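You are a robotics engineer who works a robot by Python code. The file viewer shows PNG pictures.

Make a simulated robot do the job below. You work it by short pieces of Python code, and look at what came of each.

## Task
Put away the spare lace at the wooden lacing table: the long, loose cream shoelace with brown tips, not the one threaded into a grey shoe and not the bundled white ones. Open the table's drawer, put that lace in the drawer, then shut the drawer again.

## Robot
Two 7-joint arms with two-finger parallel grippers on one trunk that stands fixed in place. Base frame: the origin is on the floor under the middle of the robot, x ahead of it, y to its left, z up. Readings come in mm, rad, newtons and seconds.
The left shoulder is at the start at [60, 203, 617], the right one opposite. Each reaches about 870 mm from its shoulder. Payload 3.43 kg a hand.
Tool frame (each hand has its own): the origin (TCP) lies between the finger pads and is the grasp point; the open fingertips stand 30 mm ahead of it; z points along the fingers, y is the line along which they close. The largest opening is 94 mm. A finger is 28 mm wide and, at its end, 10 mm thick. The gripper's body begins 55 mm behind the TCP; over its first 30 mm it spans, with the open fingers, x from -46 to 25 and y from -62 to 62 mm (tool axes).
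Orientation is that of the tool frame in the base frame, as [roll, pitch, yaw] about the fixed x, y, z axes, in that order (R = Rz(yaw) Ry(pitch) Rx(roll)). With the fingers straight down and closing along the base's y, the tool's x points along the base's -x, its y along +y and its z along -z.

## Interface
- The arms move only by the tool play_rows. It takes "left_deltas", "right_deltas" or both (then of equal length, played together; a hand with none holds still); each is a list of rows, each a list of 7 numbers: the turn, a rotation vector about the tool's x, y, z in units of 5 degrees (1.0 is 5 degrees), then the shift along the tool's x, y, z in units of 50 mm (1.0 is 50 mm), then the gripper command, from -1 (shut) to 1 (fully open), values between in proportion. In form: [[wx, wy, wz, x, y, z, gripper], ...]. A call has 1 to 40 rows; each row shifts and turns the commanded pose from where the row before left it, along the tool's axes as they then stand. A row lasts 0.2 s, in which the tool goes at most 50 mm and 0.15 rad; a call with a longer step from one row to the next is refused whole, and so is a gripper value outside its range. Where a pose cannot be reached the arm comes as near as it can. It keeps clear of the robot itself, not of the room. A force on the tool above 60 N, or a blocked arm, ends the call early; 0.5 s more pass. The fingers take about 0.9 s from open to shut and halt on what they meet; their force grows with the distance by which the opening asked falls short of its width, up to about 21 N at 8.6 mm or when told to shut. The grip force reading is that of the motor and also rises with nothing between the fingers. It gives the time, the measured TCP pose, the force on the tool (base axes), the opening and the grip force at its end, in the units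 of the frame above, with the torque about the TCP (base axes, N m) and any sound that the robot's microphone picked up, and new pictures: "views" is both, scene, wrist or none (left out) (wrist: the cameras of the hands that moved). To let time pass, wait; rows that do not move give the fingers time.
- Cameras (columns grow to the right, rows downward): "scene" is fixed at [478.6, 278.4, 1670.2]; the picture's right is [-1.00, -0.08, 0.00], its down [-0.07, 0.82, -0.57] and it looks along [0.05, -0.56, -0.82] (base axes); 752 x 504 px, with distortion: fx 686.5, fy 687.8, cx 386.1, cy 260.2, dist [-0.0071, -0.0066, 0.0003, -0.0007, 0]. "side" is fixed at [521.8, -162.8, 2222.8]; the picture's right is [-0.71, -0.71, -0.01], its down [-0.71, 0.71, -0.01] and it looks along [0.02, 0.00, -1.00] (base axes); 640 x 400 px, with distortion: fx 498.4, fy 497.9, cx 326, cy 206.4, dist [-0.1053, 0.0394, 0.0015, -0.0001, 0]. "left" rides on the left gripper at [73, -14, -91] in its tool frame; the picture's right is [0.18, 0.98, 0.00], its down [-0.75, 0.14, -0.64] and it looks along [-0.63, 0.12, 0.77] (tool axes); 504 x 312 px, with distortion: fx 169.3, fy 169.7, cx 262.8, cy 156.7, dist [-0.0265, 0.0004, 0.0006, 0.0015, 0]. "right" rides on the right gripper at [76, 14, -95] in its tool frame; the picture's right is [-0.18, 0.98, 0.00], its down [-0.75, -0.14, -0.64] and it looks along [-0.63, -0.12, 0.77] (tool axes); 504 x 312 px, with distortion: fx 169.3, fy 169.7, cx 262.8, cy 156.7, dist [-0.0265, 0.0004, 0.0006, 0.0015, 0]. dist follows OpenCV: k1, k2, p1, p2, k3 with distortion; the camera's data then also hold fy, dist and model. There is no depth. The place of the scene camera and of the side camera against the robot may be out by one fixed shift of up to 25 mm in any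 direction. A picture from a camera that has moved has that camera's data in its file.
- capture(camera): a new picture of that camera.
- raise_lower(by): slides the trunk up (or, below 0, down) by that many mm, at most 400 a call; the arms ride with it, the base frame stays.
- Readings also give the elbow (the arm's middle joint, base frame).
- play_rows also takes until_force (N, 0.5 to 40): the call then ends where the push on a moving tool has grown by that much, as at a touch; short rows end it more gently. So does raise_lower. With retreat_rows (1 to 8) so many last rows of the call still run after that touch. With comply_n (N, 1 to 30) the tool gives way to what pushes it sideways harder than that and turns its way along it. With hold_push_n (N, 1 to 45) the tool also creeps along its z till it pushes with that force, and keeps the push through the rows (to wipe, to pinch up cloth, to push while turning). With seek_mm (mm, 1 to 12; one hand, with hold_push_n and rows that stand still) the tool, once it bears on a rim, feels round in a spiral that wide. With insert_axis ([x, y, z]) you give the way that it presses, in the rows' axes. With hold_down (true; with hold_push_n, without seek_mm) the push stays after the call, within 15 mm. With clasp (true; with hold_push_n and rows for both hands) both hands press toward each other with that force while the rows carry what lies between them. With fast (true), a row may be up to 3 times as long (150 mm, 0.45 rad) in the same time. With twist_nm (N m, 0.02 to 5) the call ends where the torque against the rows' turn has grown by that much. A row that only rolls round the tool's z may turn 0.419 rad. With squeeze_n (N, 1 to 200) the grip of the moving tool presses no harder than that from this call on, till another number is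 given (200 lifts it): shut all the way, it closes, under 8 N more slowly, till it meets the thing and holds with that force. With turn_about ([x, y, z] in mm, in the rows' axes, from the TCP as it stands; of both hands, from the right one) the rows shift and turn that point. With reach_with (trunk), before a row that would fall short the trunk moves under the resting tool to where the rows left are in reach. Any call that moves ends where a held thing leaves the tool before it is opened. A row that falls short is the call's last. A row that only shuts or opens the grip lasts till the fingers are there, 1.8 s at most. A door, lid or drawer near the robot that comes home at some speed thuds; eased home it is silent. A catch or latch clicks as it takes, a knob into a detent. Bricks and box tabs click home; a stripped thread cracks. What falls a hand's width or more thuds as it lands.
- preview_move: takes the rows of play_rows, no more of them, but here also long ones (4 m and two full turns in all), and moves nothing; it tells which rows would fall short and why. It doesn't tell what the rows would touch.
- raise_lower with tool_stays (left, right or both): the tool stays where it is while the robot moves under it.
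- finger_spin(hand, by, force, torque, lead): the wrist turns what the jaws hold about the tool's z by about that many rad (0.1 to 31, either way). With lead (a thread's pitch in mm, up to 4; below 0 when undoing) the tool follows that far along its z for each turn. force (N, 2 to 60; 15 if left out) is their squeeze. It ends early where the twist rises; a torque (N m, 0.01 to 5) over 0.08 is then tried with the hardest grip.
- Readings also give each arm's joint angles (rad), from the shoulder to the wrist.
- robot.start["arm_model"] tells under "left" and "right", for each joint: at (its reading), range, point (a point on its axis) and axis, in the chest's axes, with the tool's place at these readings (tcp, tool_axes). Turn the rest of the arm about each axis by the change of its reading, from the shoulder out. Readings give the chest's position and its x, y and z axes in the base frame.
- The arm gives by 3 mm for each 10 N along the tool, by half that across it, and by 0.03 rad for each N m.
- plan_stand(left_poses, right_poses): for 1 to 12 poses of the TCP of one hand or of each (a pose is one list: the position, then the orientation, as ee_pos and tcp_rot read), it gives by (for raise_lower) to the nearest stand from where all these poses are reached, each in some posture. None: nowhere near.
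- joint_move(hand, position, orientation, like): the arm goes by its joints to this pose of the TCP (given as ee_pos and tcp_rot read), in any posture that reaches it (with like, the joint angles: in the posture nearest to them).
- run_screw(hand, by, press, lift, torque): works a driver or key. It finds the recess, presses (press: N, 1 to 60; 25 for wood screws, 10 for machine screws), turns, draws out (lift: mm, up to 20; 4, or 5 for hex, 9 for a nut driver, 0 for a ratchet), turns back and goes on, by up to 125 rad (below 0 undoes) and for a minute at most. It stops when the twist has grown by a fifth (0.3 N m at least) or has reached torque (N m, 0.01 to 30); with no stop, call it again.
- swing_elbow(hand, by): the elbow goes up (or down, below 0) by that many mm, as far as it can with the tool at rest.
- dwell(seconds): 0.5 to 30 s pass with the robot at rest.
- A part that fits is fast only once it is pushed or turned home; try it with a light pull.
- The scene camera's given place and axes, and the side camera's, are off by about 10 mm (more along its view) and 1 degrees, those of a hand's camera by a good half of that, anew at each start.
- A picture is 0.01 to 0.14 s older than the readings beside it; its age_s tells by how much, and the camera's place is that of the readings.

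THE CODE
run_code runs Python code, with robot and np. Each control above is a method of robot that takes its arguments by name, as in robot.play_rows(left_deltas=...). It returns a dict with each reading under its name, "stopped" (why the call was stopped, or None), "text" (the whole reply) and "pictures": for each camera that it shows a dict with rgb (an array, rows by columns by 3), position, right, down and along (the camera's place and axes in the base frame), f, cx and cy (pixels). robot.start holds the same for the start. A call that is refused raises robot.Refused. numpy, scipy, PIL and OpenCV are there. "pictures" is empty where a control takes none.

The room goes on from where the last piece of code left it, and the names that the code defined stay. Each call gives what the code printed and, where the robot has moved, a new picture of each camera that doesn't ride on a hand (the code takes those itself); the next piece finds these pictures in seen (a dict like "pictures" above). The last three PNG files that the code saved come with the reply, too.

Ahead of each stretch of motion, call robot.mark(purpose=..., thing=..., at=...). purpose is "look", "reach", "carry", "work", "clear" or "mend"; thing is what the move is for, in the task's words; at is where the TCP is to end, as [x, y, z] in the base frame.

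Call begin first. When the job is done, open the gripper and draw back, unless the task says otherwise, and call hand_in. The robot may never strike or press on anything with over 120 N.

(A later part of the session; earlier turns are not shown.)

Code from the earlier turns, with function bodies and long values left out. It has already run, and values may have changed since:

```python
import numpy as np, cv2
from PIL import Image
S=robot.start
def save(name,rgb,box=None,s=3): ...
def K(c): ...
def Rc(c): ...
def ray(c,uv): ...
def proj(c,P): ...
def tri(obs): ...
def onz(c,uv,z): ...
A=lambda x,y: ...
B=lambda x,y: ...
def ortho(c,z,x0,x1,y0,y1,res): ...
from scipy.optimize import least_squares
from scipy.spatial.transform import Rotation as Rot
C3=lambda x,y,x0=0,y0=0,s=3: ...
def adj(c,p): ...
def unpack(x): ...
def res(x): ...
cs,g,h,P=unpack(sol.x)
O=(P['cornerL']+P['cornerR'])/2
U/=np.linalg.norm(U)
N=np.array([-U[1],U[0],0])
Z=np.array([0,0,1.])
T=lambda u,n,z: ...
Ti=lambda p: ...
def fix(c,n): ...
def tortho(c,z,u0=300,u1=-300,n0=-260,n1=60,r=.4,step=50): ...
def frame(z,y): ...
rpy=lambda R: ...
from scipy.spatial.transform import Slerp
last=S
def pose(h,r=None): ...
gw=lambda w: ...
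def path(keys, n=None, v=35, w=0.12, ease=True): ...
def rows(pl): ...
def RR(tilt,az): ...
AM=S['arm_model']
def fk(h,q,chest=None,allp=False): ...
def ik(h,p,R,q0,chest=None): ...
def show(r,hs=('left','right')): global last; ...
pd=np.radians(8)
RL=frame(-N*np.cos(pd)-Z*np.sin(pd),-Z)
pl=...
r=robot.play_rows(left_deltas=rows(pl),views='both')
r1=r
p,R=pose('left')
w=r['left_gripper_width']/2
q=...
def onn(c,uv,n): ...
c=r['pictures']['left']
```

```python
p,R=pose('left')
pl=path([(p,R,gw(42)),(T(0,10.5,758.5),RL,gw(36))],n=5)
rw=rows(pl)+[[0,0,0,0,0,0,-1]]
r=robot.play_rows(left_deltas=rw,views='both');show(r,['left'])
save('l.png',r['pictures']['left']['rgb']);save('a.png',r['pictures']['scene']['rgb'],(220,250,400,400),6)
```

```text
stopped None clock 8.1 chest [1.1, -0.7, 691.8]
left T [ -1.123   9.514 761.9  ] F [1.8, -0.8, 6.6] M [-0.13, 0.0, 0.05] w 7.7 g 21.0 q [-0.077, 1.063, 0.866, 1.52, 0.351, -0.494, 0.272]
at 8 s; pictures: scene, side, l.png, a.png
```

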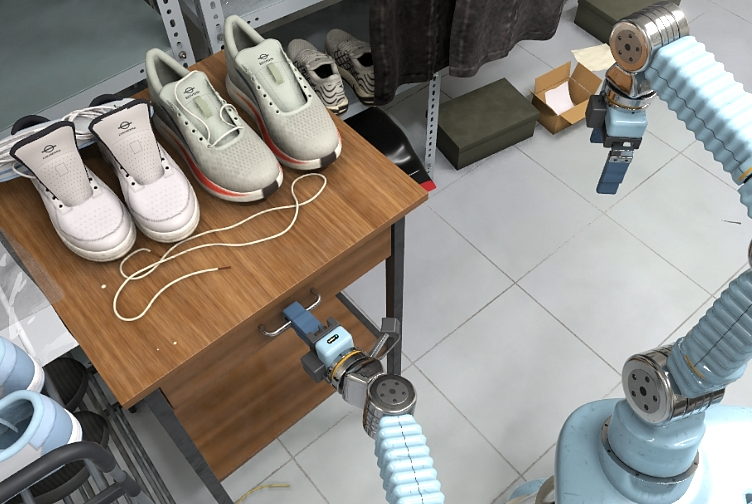

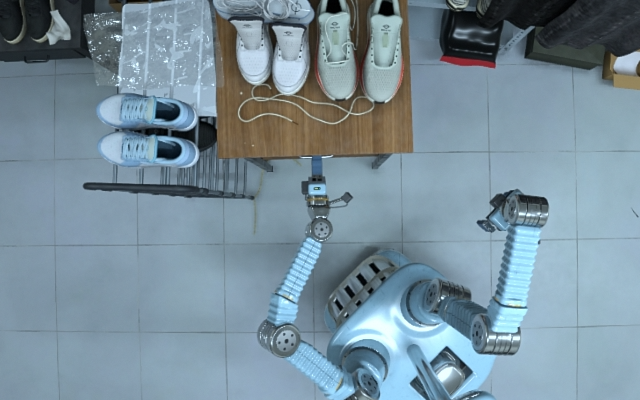

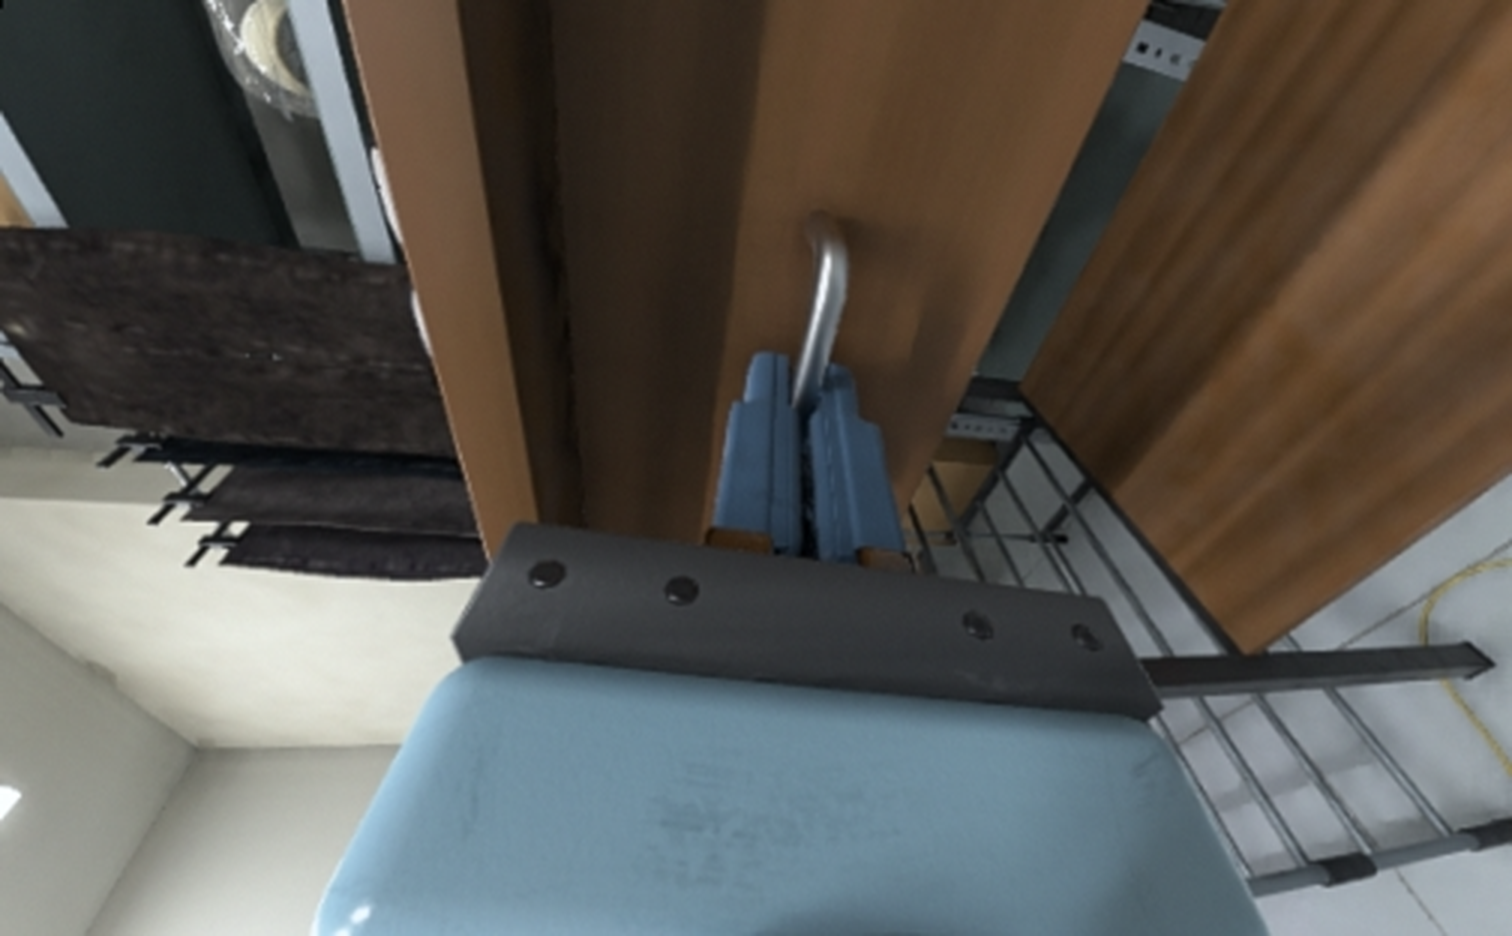

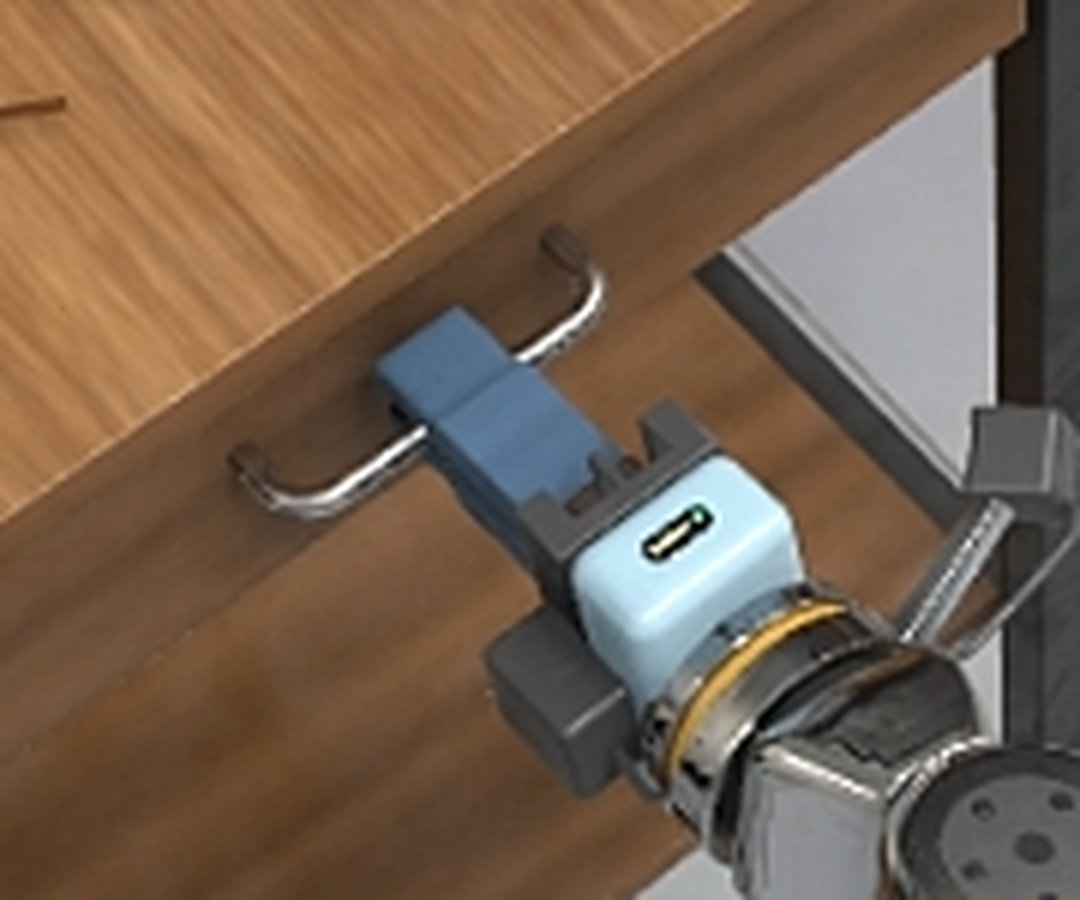

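```python
p,R=pose('left');pShut=p.copy()
robot.mark(purpose='work',thing="the table's drawer (pull open)",at=list(map(float,p+220*N)))
pl=path([(p,R,-1),(p+220*N+.5*Z,R,-1)],n=14)
r=robot.play_rows(left_deltas=rows(pl),comply_n=8,views='both');show(r,['left']);print(r['left_tcp_rot'],r['text'][:200])
save('l.png',r['pictures']['left']['rgb']);save('a.png',r['pictures']['scene']['rgb'],(100,150,520,504),3)
```

```text
stopped None clock 11.3 chest [0.9, -0.6, 691.8]
left T [ -1.185 228.448 763.   ] F [0.2, -5.2, 3.5] M [-0.17, 0.06, 0.0] w 7.7 g 20.6 q [0.459, 0.675, 1.175, 2.346, 0.213, -0.735, 0.539]
[-1.703, 0.0, -2.341] clock: 11.3
left_ee_pos: [485.6, -72.2, 763.0]
left_tcp_rot: [-1.703, 0.0, -2.341]
left_contact_force: [0.2, -5.2, 3.5]
left_wrist_torque: [-0.17, 0.06, 0.0]
left_gripper_width: 7.7
left_grasp_force:
at 11 s; pictures: scene, side, l.png, a.png
```

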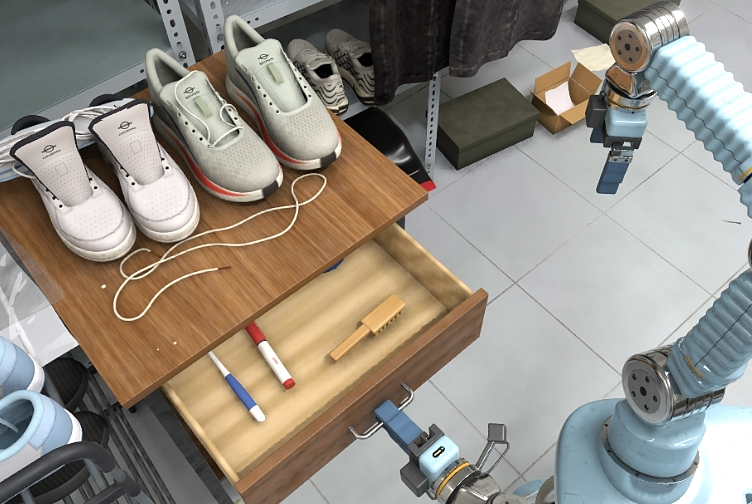

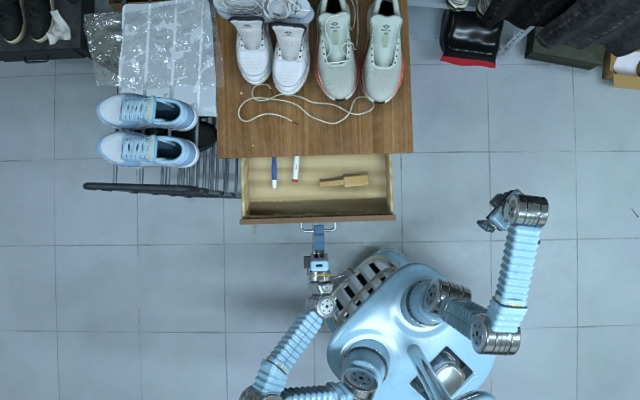

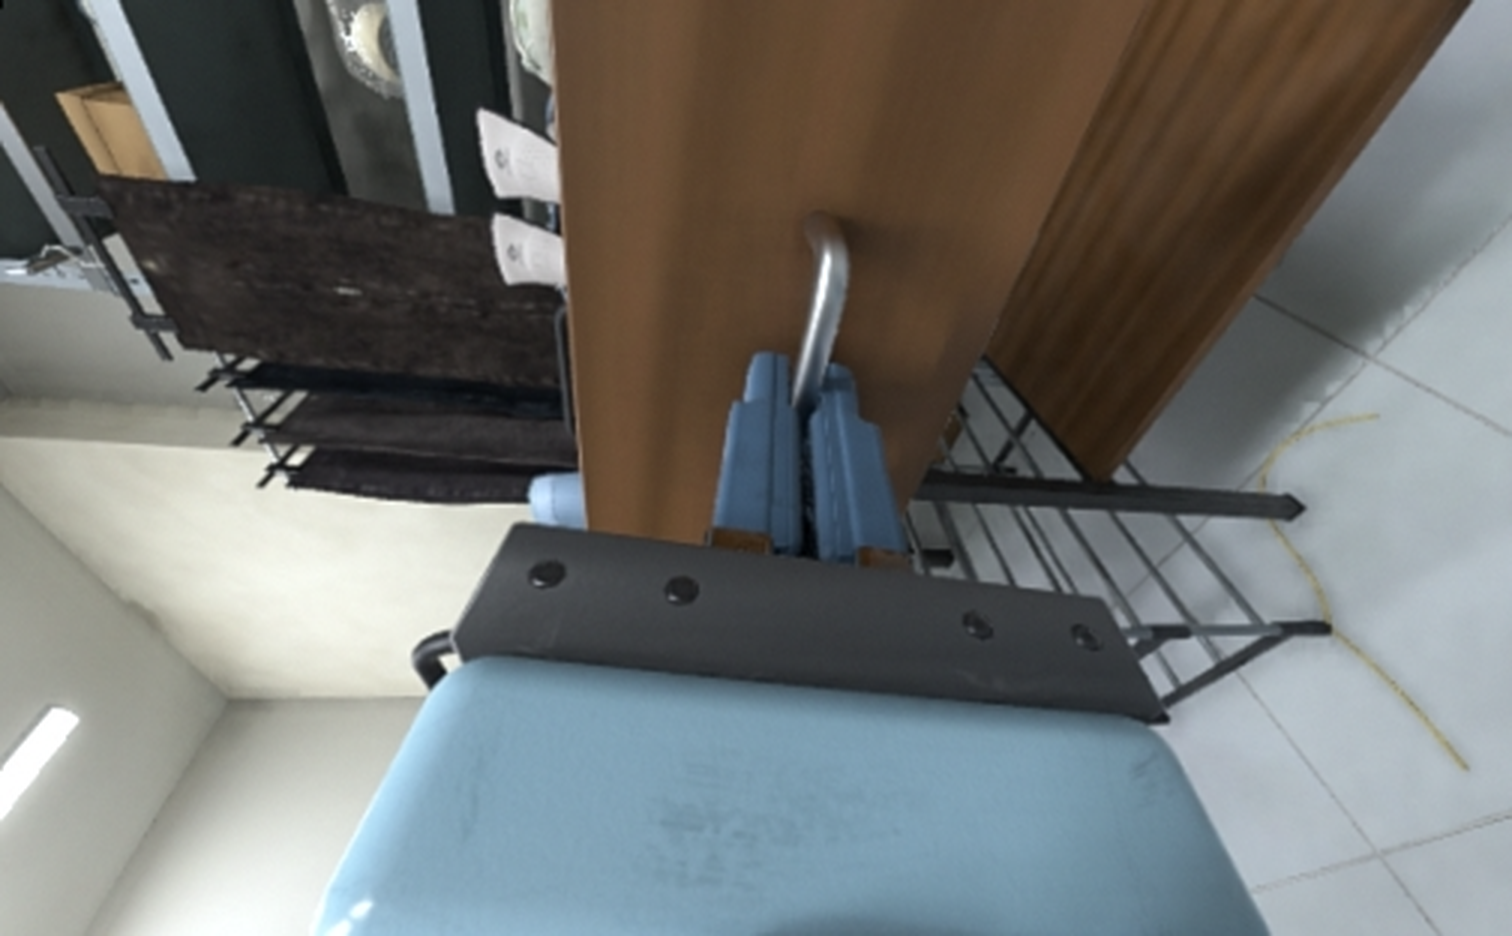

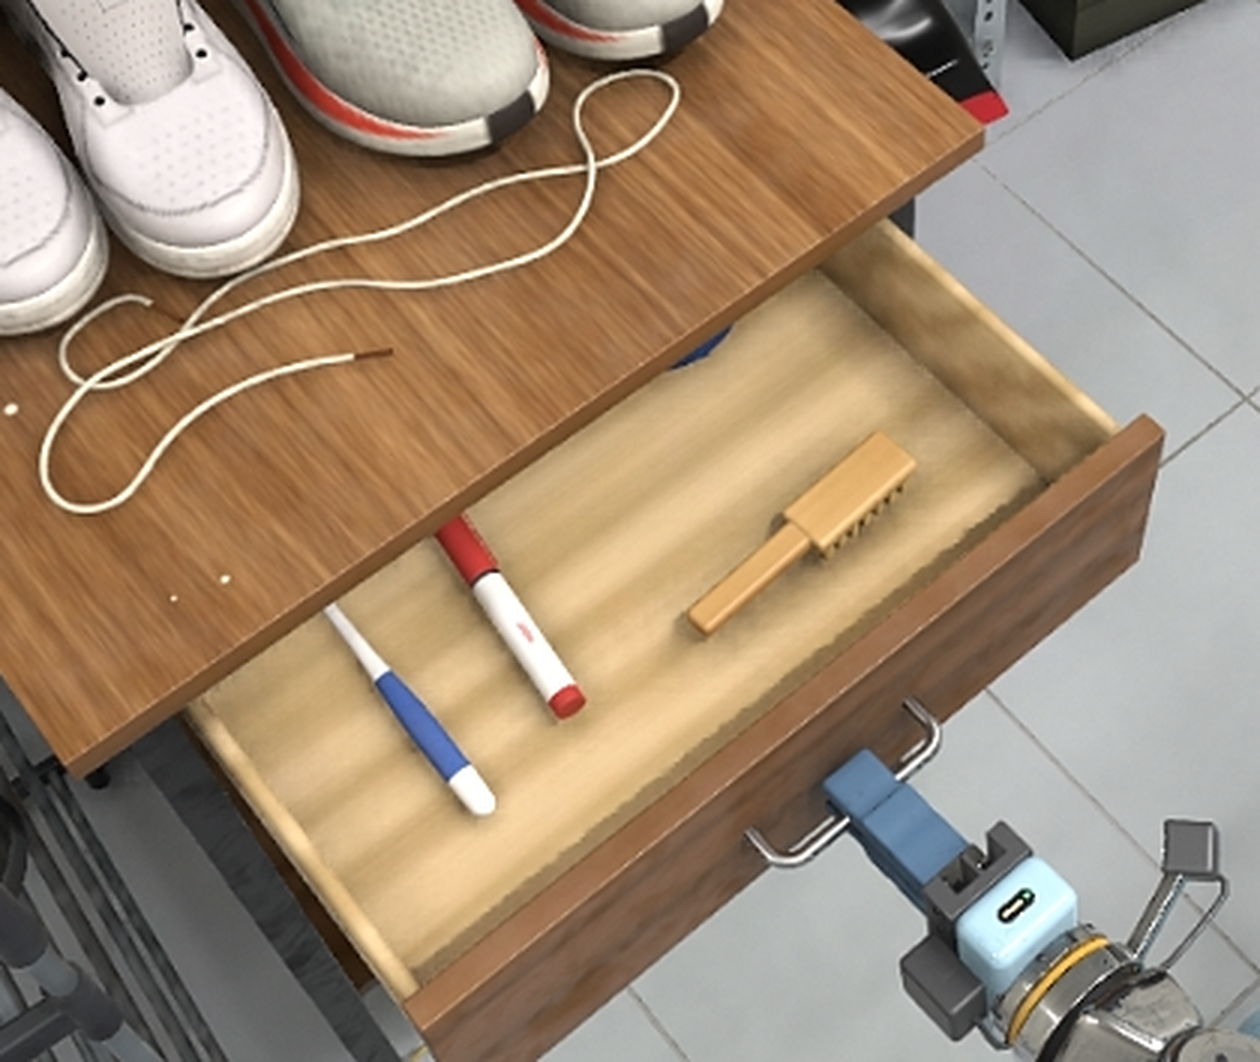

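```python
open_pics=dict(seen)
save('b.png',seen['side']['rgb'],(230,140,410,250),8)
s2=fix(seen['scene'],'scene');d2=fix(seen['side'],'side')
Image.fromarray(np.vstack([tortho(s2,705,n0=-100,n1=220),tortho(d2,705,n0=-100,n1=220)])).save('o.png')
for uv in[(1145,416),(1163,433),(404,1003),(424,1031)]: print(Ti(onz(s2,C3(*uv,100,150),818)))
for uv in[(1140,558)]: print(onn(s2,C3(*uv,100,150),191))
def onu(c,uv,u):
    o,d=ray(c,uv);return Ti(o+d*((O-o)@U+u)/(d@U))
for uv in[(1045,482),(820,270),(1105,438),(880,232)]: print(onu(s2,C3(*uv,100,150),-203))
# toe of the grey shoe
print([Ti(tri([(cs['scene'],a),(cs['side'],b)])[0]) for a,b in[(A(812,235),B(872,595)),(A(864,203),B(933,592))]])
for (u,n),tilt,az in[((12,-135),43,-8),((12,-135),43,-15),((20,-140),45,-12)]:
    R=RR(tilt,az);p=T(u,n,846)-R@[14,0,30]
    print(np.linalg.norm(p-205*R[:,2]-[60,-203,693]))
    for q in[(14,-32,30),(14,32,30),(-14,-42,30),(-14,42,30),(-14,-50,8),(14,-50,-40),(25,-62,-55),(76,14,-95)]: print(q,Ti(p+R@q))
```

```text
[-218.49   172.712  818.   ]
[-218.002  185.446  818.   ]
[217.768 171.384 818.   ]
[218.044 186.34  818.   ]
[-213.569  191.     704.834]
[-203.     128.216  716.35 ]
[-203.     -58.079  720.106]
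[-203.     162.514  801.825]
[-203.      -6.422  805.615]
[array([ -60.412, -143.166,  889.648]), array([ -86.747, -144.973,  886.569])]
646.9970773490562
(14, -32, 30) [ -13.761 -153.984  846.   ]
(14, 32, 30) [  37.761 -116.016  846.   ]
(-14, -42, 30) [  -9.663 -176.401  865.096]
(-14, 42, 30) [  57.959 -126.569  865.096]
(-14, -50, 8) [ -25.004 -169.068  881.186]
(14, -50, -40) [ -56.572 -126.23   897.195]
(25, -62, -55) [ -77.074 -118.637  900.663]
(76, 14, -95) [-54.202 -21.563 895.135]
647.7540365578255
(14, -32, 30) [ -15.882 -150.703  846.   ]
(14, 32, 30) [  39.882 -119.297  846.   ]
(-14, -42, 30) [ -14.547 -173.453  865.096]
(-14, 42, 30) [  58.644 -132.233  865.096]
(-14, -50, 8) [ -28.88  -164.305  881.186]
(14, -50, -40) [ -54.993 -117.938  897.195]
(25, -62, -55) [ -74.416 -107.903  900.663]
(76, 14, -95) [-39.885 -14.34  895.135]
646.5526178474282
(14, -32, 30) [  -7.022 -157.14   846.   ]
(14, 32, 30) [  47.022 -122.86   846.   ]
(-14, -42, 30) [  -4.862 -179.216  865.799]
(-14, 42, 30) [  66.072 -134.223  865.799]
(-14, -50, 8) [ -19.95  -170.364  881.355]
(14, -50, -40) [ -48.735 -124.984  895.497]
(25, -62, -55) [ -68.716 -115.886  898.326]
(76, 14, -95) [-39.004 -20.84  890.548]
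at 11 s; pictures: b.png, o.png
```

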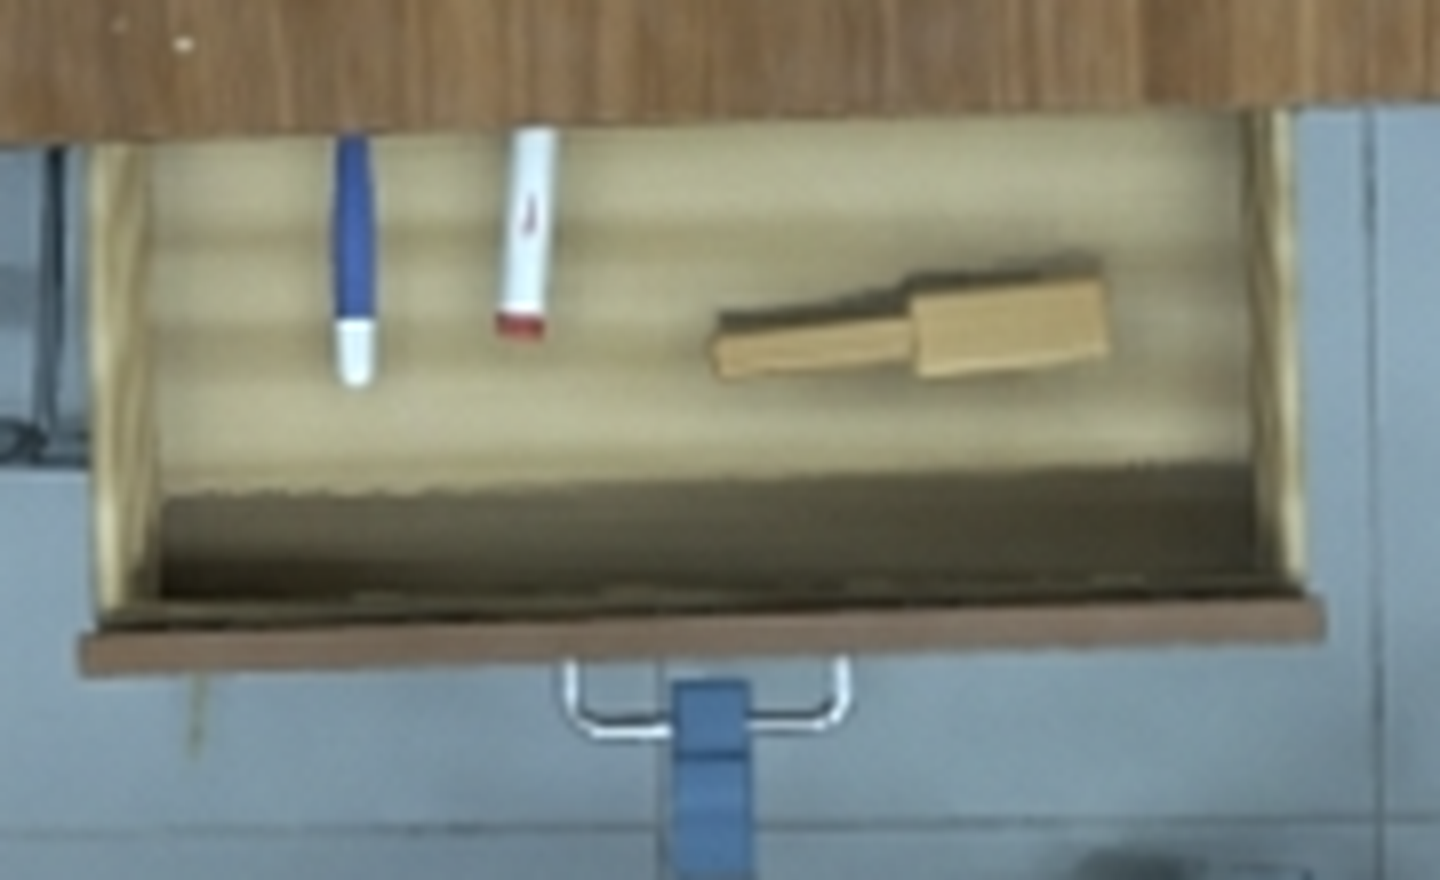

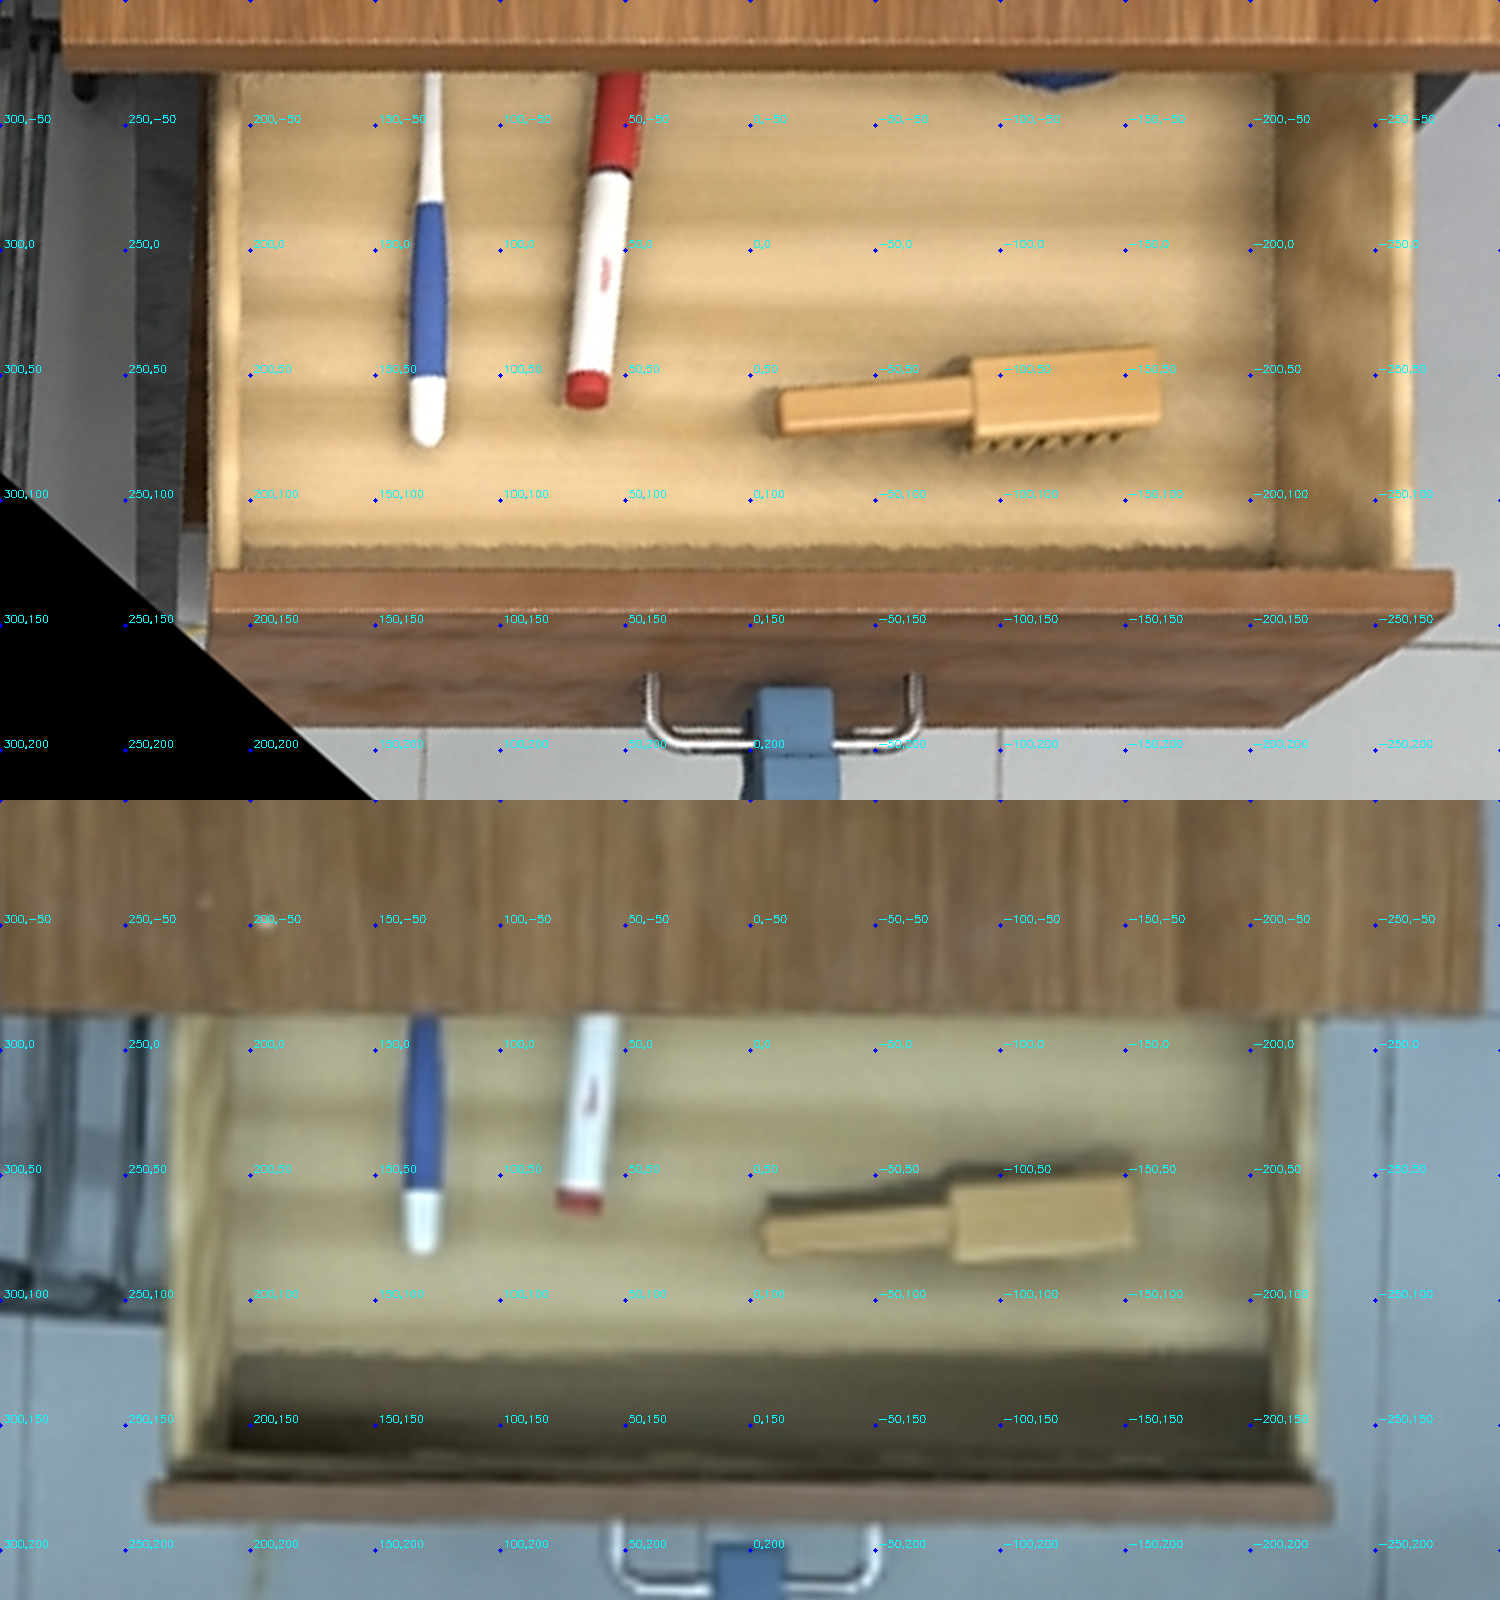

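```python
def simq(h,pl,q0):
    q=np.array(q0);out=[]
    for p,R,_ in pl[1:]:
        q,e=ik(h,p,R,q);out.append((q,e))
    return out
p0,R0=pose('left',S);p0=p0+76*Z
pl=path([(p0,R0,1),(T(20,190,800),Slerp([0,1],Rot.from_matrix([R0,RL]))(.8).as_matrix(),gw(50)),(T(0,65,762),RL,gw(42))],v=38)
print(simq('left',pl,S['left_joint angles'])[-1],r1['left_joint angles'])
boxes=[((-220,220),(0,192),(695,823)),((-270,270),(-520,0),(823,848))]
def clear(h,q):
    ps=fk(h,q,allp=True);m=1e9
    for a,b in[(1,3),(3,4),(4,5),(5,6)]:
        for t in np.linspace(0,1,12):
            x=Ti(ps[a]*(1-t)+ps[b]*t)
            for bx in boxes:
                bx=np.array(bx);m=min(m,np.linalg.norm(x-np.clip(x,bx[:,0],bx[:,1])))
    return m
RG=RR(45,-14);pG=T(21,-141,846)-RG@[14,0,30]
pPre=pG-RG[:,2]*35+20*Z
p,R=pose('right')
plR=path([(p,R,1),(T(-150,20,975),RR(33,-10),gw(72)),(pPre,RG,gw(68))],v=40)
for (q,e),k in zip(simq('right',plR,last['right_joint angles']),plR[1:]): print(Ti(k[0]).round(),q,round(e,1),round(clear('right',q)),fk('right',q,allp=True)[3].round())
print(robot.preview_move(right_deltas=rows(plR))['text'])
```

```text
(array([-0.051,  0.878,  0.759,  1.756,  0.215, -0.535,  0.561]), np.float64(0.001734377922593642)) [0.047, 0.955, 0.93, 1.756, 0.335, -0.562, 0.316]
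[-463.  163.  937.] [ 1.105 -0.442  0.279  1.508 -0.104  1.784 -0.867] 0.0 303 [  17. -214. 1035.]
[-436.  155.  945.] [ 1.106 -0.436  0.344  1.484 -0.068  1.776 -0.786] 0.0 303 [  20. -214. 1036.]
[-400.  143.  954.] [ 1.112 -0.42   0.439  1.452 -0.026  1.748 -0.672] 0.0 303 [  25. -216. 1036.]
[-364.  129.  961.] [ 1.124 -0.396  0.54   1.421 -0.001  1.706 -0.56 ] 0.0 303 [  32. -220. 1037.]
[-329.  115.  967.] [ 1.143 -0.364  0.65   1.39   0.006  1.65  -0.449] 0.0 297 [  40. -227. 1037.]
[-295.  100.  970.] [ 1.171 -0.323  0.774  1.359 -0.009  1.586 -0.34 ] 0.0 288 [  50. -235. 1036.]
[-261.   83.  973.] [ 1.215 -0.271  0.921  1.327 -0.053  1.518 -0.226] 0.0 280 [  62. -247. 1035.]
[-229.   66.  974.] [ 1.291 -0.203  1.118  1.293 -0.137  1.45  -0.101] 0.0 273 [  76. -263. 1033.]
[-197.   48.  975.] [ 1.123  0.004  1.27   1.255 -0.459  1.44   0.161] 0.1 266 [  96. -317. 1017.]
[-166.   30.  975.] [ 0.872  0.157  1.233  1.211 -0.699  1.449  0.325] 0.0 258 [ 128. -345. 1000.]
[-136.   11.  974.] [ 0.686  0.269  1.177  1.147 -0.862  1.453  0.41 ] 0.0 244 [ 162. -353.  987.]
[-107.  -10.  970.] [ 0.54   0.369  1.12   1.07  -0.989  1.451  0.451] 0.0 221 [ 195. -352.  974.]
[-78. -33. 962.] [ 0.431  0.46   1.068  0.99  -1.091  1.429  0.47 ] 0.0 196 [ 226. -345.  961.]
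[-51. -57. 950.] [ 0.342  0.551  1.02   0.898 -1.178  1.395  0.472] 0.0 169 [ 255. -334.  946.]
[-24. -82. 937.] [ 0.26   0.646  0.975  0.783 -1.252  1.354  0.457] 0.0 139 [ 283. -319.  929.]
[  -6. -101.  927.] [ 0.199  0.721  0.944  0.677 -1.299  1.325  0.43 ] 0.0 114 [ 303. -305.  916.]
[   3. -110.  922.] [ 0.165  0.763  0.93   0.608 -1.321  1.311  0.408] 0.0 99 [ 314. -295.  908.]
right hand would fall short: row 13, 14, 15, 16, 17 (row 13: joint 1 at its end (1 is at the shoulder); short by 3.0 mm and 0.0 rad; another posture of the arm reaches the last pose; with reach_with the robot looks for a place from which the rows are in reach)
at 11 s; pictures: scene, side
```

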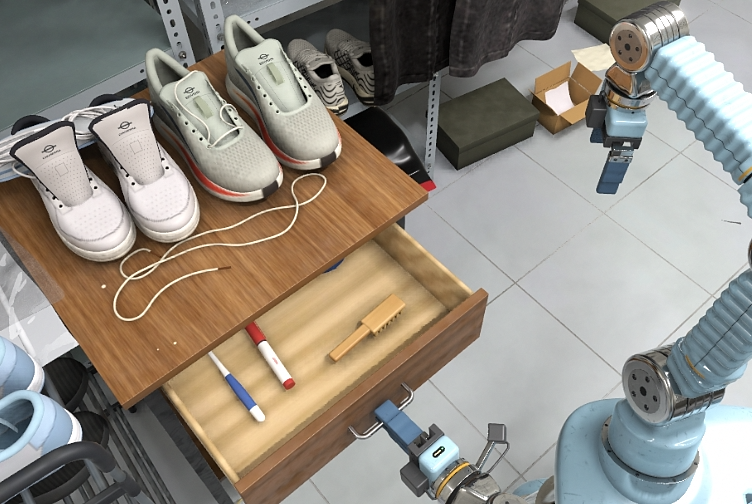

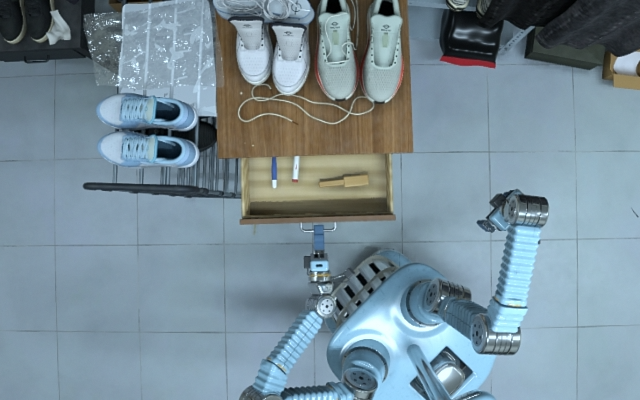

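```python
q0=np.array(last['right_joint angles'])
pPre=pG-RG[:,2]*40+30*Z
for seed in([0.45,.7,.45,.6,-.7,1.1,.3],[0.6,.7,.2,.6,-.5,1.1,.3]):
    q1,e=ik('right',pPre,RG,np.array(seed));print(q1,e,Ti(pPre))
    for t in np.linspace(0,1,11):
        q=q0*(1-t)+q1*t;p,R=fk('right',q)
        print(Ti(p).round(),[Ti(p+R@a).round() for a in[(14,-57,30),(-14,-57,30),(25,-62,-55)]],round(clear('right',q)),fk('right',q,allp=True)[3].round())
```

```text
[-0.012  0.708  0.4    0.519 -0.887  1.244  0.307] 0.026250877266161057 [   0.97  -106.842  935.397]
[-477.  168.  934.] [array([-527.,  138.,  904.]), array([-507.,  118.,  904.]), array([-538.,  142.,  989.])] 303 [  15. -213. 1035.]
[-470.  118.  936.] [array([-522.,   87.,  910.]), array([-502.,   66.,  911.]), array([-531.,   97.,  994.])] 303 [  25. -252. 1033.]
[-453.   68.  938.] [array([-505.,   35.,  914.]), array([-485.,   15.,  916.]), array([-513.,   52.,  998.])] 299 [  42. -286. 1027.]
[-424.   20.  939.] [array([-476.,  -14.,  917.]), array([-457.,  -34.,  921.]), array([-486.,   10.,  999.])] 274 [  67. -315. 1020.]
[-385.  -25.  940.] [array([-437.,  -59.,  918.]), array([-418.,  -79.,  925.]), array([-448.,  -28.,  998.])] 249 [  98. -335. 1010.]
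[-335.  -62.  940.] [array([-387.,  -98.,  919.]), array([-369., -118.,  928.]), array([-402.,  -61.,  995.])] 228 [ 133. -348.  998.]
[-278.  -92.  940.] [array([-329., -128.,  919.]), array([-312., -148.,  930.]), array([-347.,  -86.,  991.])] 213 [ 171. -350.  985.]
[-213. -113.  940.] [array([-263., -149.,  917.]), array([-248., -168.,  931.]), array([-287., -102.,  985.])] 207 [ 209. -344.  971.]
[-144. -122.  939.] [array([-192., -159.,  914.]), array([-178., -178.,  930.]), array([-221., -108.,  977.])] 177 [ 246. -327.  956.]
[ -72. -120.  938.] [array([-118., -158.,  910.]), array([-106., -176.,  928.]), array([-151., -104.,  968.])] 142 [ 280. -302.  940.]
[   1. -107.  935.] [array([ -42., -145.,  904.]), array([ -32., -163.,  924.]), array([-81., -89., 957.])] 108 [ 308. -269.  924.]
[-0.07   0.697  0.203  0.519 -0.725  1.214  0.276] 0.022843581979069806 [   0.97  -106.842  935.397]
[-477.  168.  934.] [array([-527.,  138.,  904.]), array([-507.,  118.,  904.]), array([-538.,  142.,  989.])] 303 [  15. -213. 1035.]
[-472.  118.  936.] [array([-523.,   87.,  908.]), array([-504.,   67.,  910.]), array([-534.,   98.,  993.])] 303 [  23. -252. 1033.]
[-457.   68.  936.] [array([-508.,   36.,  911.]), array([-490.,   15.,  914.]), array([-520.,   53.,  994.])] 303 [  41. -287. 1027.]
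[-430.   19.  936.] [array([-482.,  -13.,  912.]), array([-464.,  -34.,  917.]), array([-495.,   10.,  993.])] 278 [  65. -316. 1019.]
[-393.  -26.  935.] [array([-444.,  -59.,  911.]), array([-427.,  -80.,  919.]), array([-459.,  -29.,  991.])] 252 [  96. -336. 1009.]
[-344.  -65.  934.] [array([-396.,  -98.,  910.]), array([-379., -119.,  920.]), array([-413.,  -63.,  987.])] 228 [ 132. -348.  998.]
[-287.  -96.  934.] [array([-338., -130.,  909.]), array([-322., -150.,  921.]), array([-359.,  -89.,  982.])] 209 [ 170. -350.  985.]
[-222. -117.  933.] [array([-272., -152.,  908.]), array([-257., -171.,  922.]), array([-296., -106.,  976.])] 201 [ 208. -342.  972.]
[-151. -126.  933.] [array([-199., -162.,  906.]), array([-186., -181.,  922.]), array([-228., -112.,  970.])] 177 [ 245. -324.  958.]
[ -75. -123.  934.] [array([-122., -160.,  905.]), array([-110., -178.,  923.]), array([-155., -107.,  963.])] 144 [ 278. -297.  943.]
[   1. -107.  935.] [array([ -42., -145.,  904.]), array([ -32., -163.,  924.]), array([-81., -89., 957.])] 112 [ 306. -262.  927.]
at 11 s; pictures: none, as the robot has not moved
```

```python
p,R=pose('right')
cands={}
for name,ks in {'a':[(T(-300,50,985),RR(8,-15))],'b':[(T(-330,30,980),RR(5,-25))],'c':[(T(-250,40,980),RR(14,-15))],'d':[(T(-380,60,1000),RR(0,-15)),(T(-150,-10,985),RR(28,-14))]}.items():
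    pl=path([(p,R,1)]+[(a,b,gw(80)) for a,b in ks]+[(pPre,RG,gw(68))],v=40);cands[name]=pl
    s=simq('right',pl,q0);print(name,s[-1][0],max(e for q,e in s),min(q[3] for q,e in s),clear('right',s[-1][0]),robot.preview_move(right_deltas=rows(pl))['text'][:150])
pV=T(-60,-20,975)
q1,e=ik('right',pV,RG,np.array([0.1,.4,.45,1.1,-.8,1.1,.3]));print(q1,e)
for t in np.linspace(0,1,11):
    q=q0*(1-t)+q1*t;p,R=fk('right',q)
    print(Ti(p).round(),[Ti(p+R@a).round() for a in[(14,-57,30),(14,57,30)]],round(clear('right',q)),fk('right',q,allp=True)[3].round())
for q,e in simq('right',path([(pV,RG,0),(pPre,RG,0),(pG,RG,0)]),q1): print(q,round(clear('right',q)))
```

```text
a [ 0.088  0.754  0.794  0.519 -1.218  1.32   0.352] 0.024437321652930995 0.5188283732449352 98.72222729465321 every row is in reach
b [ 0.064  0.739  0.691  0.519 -1.13   1.298  0.343] 0.08023176638503031 0.5187654867488045 101.48266073807159 every row is in reach
c [ 0.096  0.76   0.836  0.519 -1.253  1.329  0.355] 0.027781173876667137 0.5189042392868348 97.55493311008584 every row is in reach
d [ 2.251 -0.796  1.57   1.156  0.698  0.856 -0.253] 58.26100642503142 0.8726229035683809 163.8744494284924 right hand would fall short: row 4, 5, 16, 17 (row 4: joint 6 at its end (1 is at the shoulder); short by 14.0 mm and 0.017 rad; another posture of th
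[ 0.059  0.298  0.426  1.093 -0.834  1.172  0.5  ] 0.00535202963796804
[-477.  168.  934.] [array([-527.,  138.,  904.]), array([-446.,  218.,  904.])] 303 [  15. -213. 1035.]
[-467.  132.  932.] [array([-519.,  102.,  905.]), array([-435.,  179.,  898.])] 303 [  18. -240. 1034.]
[-449.   96.  930.] [array([-503.,   66.,  906.]), array([-417.,  140.,  893.])] 299 [  25. -264. 1031.]
[-424.   62.  930.] [array([-478.,   31.,  908.]), array([-390.,  101.,  890.])] 275 [  38. -285. 1027.]
[-390.   30.  932.] [array([-445.,   -1.,  911.]), array([-355.,   66.,  889.])] 252 [  54. -303. 1023.]
[-349.    3.  935.] [array([-403.,  -29.,  915.]), array([-311.,   34.,  891.])] 232 [  74. -317. 1019.]
[-300.  -19.  939.] [array([-354.,  -51.,  919.]), array([-260.,    9.,  895.])] 220 [  96. -325. 1014.]
[-246.  -33.  946.] [array([-298.,  -66.,  924.]), array([-202.,   -9.,  903.])] 217 [ 120. -328. 1009.]
[-187.  -38.  954.] [array([-237.,  -73.,  930.]), array([-139.,  -17.,  914.])] 220 [ 145. -326. 1004.]
[-124.  -34.  964.] [array([-172.,  -71.,  937.]), array([-73., -15., 928.])] 224 [ 169. -319.  999.]
[-60. -20. 975.] [array([-103.,  -59.,  944.]), array([ -5.,  -1., 944.])] 222 [ 193. -306.  995.]
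[ 0.049  0.342  0.423  1.03  -0.844  1.186  0.482] 211
[ 0.031  0.427  0.418  0.909 -0.861  1.208  0.445] 189
[ 0.009  0.54   0.411  0.75  -0.877  1.229  0.391] 158
[-0.005  0.64   0.405  0.611 -0.886  1.242  0.342] 129
[-0.012  0.72   0.403  0.506 -0.89   1.243  0.303] 105
[ 0.014  0.746  0.401  0.531 -0.889  1.191  0.315] 95
[ 0.045  0.738  0.397  0.612 -0.89   1.127  0.352] 97
[ 0.062  0.732  0.394  0.66  -0.892  1.092  0.373] 99
at 11 s; pictures: scene, side
```

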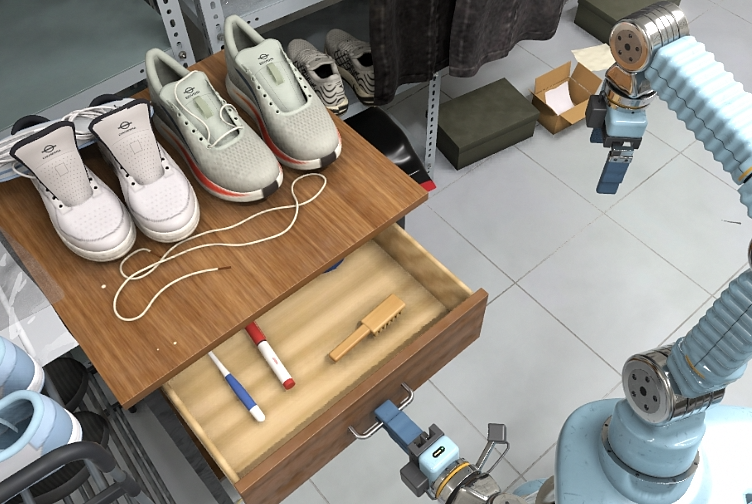

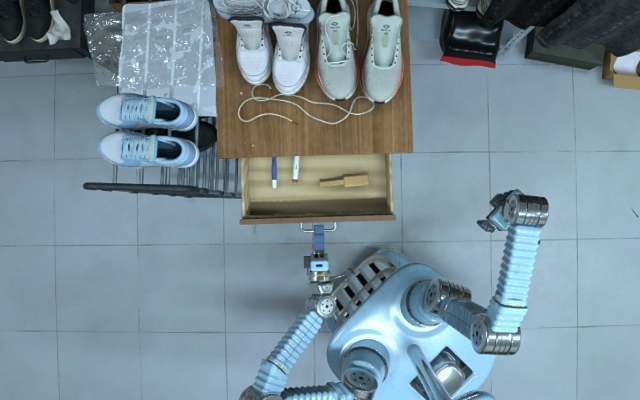

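```python
robot.mark(purpose='reach',thing='the loose cream shoelace with brown tips',at=list(map(float,pG)))
pl=cands['b'];print([Ti(k[0]).round() for k in pl])
r=robot.play_rows(right_deltas=rows(pl),views='both');show(r);r2=r
print(clear('right',r['right_joint angles']),r['right_elbow'],Ti(pPre),Rot.from_matrix(RG.T@pose('right')[1]).as_rotvec())
save('r.png',r['pictures']['right']['rgb']);save('a.png',r['pictures']['scene']['rgb'],(100,140,380,340),5)
```

```text
[array([-476.,  166.,  932.]), array([-468.,  156.,  937.]), array([-450.,  136.,  946.]), array([-425.,  109.,  958.]), array([-399.,   83.,  968.]), array([-371.,   59.,  976.]), array([-342.,   38.,  980.]), array([-313.,   19.,  980.]), array([-282.,    1.,  980.]), array([-250.,  -16.,  979.]), array([-218.,  -33.,  977.]), array([-184.,  -48.,  974.]), array([-150.,  -63.,  970.]), array([-114.,  -76.,  965.]), array([-77., -88., 957.]), array([-40., -98., 948.]), array([ -13., -104.,  940.]), array([   1., -107.,  935.])]
stopped None clock 16.0 chest [1.4, 0.8, 691.4]
left T [ -0.677 229.644 762.3  ] F [-4.2, -3.5, 5.1] M [-0.09, 0.04, 0.1] w 7.7 g 21.0 q [0.464, 0.668, 1.18, 2.351, 0.215, -0.735, 0.543]
right T [  -0.574 -104.413  936.8  ] F [-0.7, -0.4, 0.0] M [0.0, -0.01, 0.03] w 68.6 g 0.1 q [0.047, 0.723, 0.639, 0.524, -1.086, 1.297, 0.339]
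105.07617342612109 [310.3, -276.3, 918.2] [   0.97  -106.842  935.397] [0.001 0.003 0.001]
at 16 s; pictures: scene, side, r.png, a.png
```

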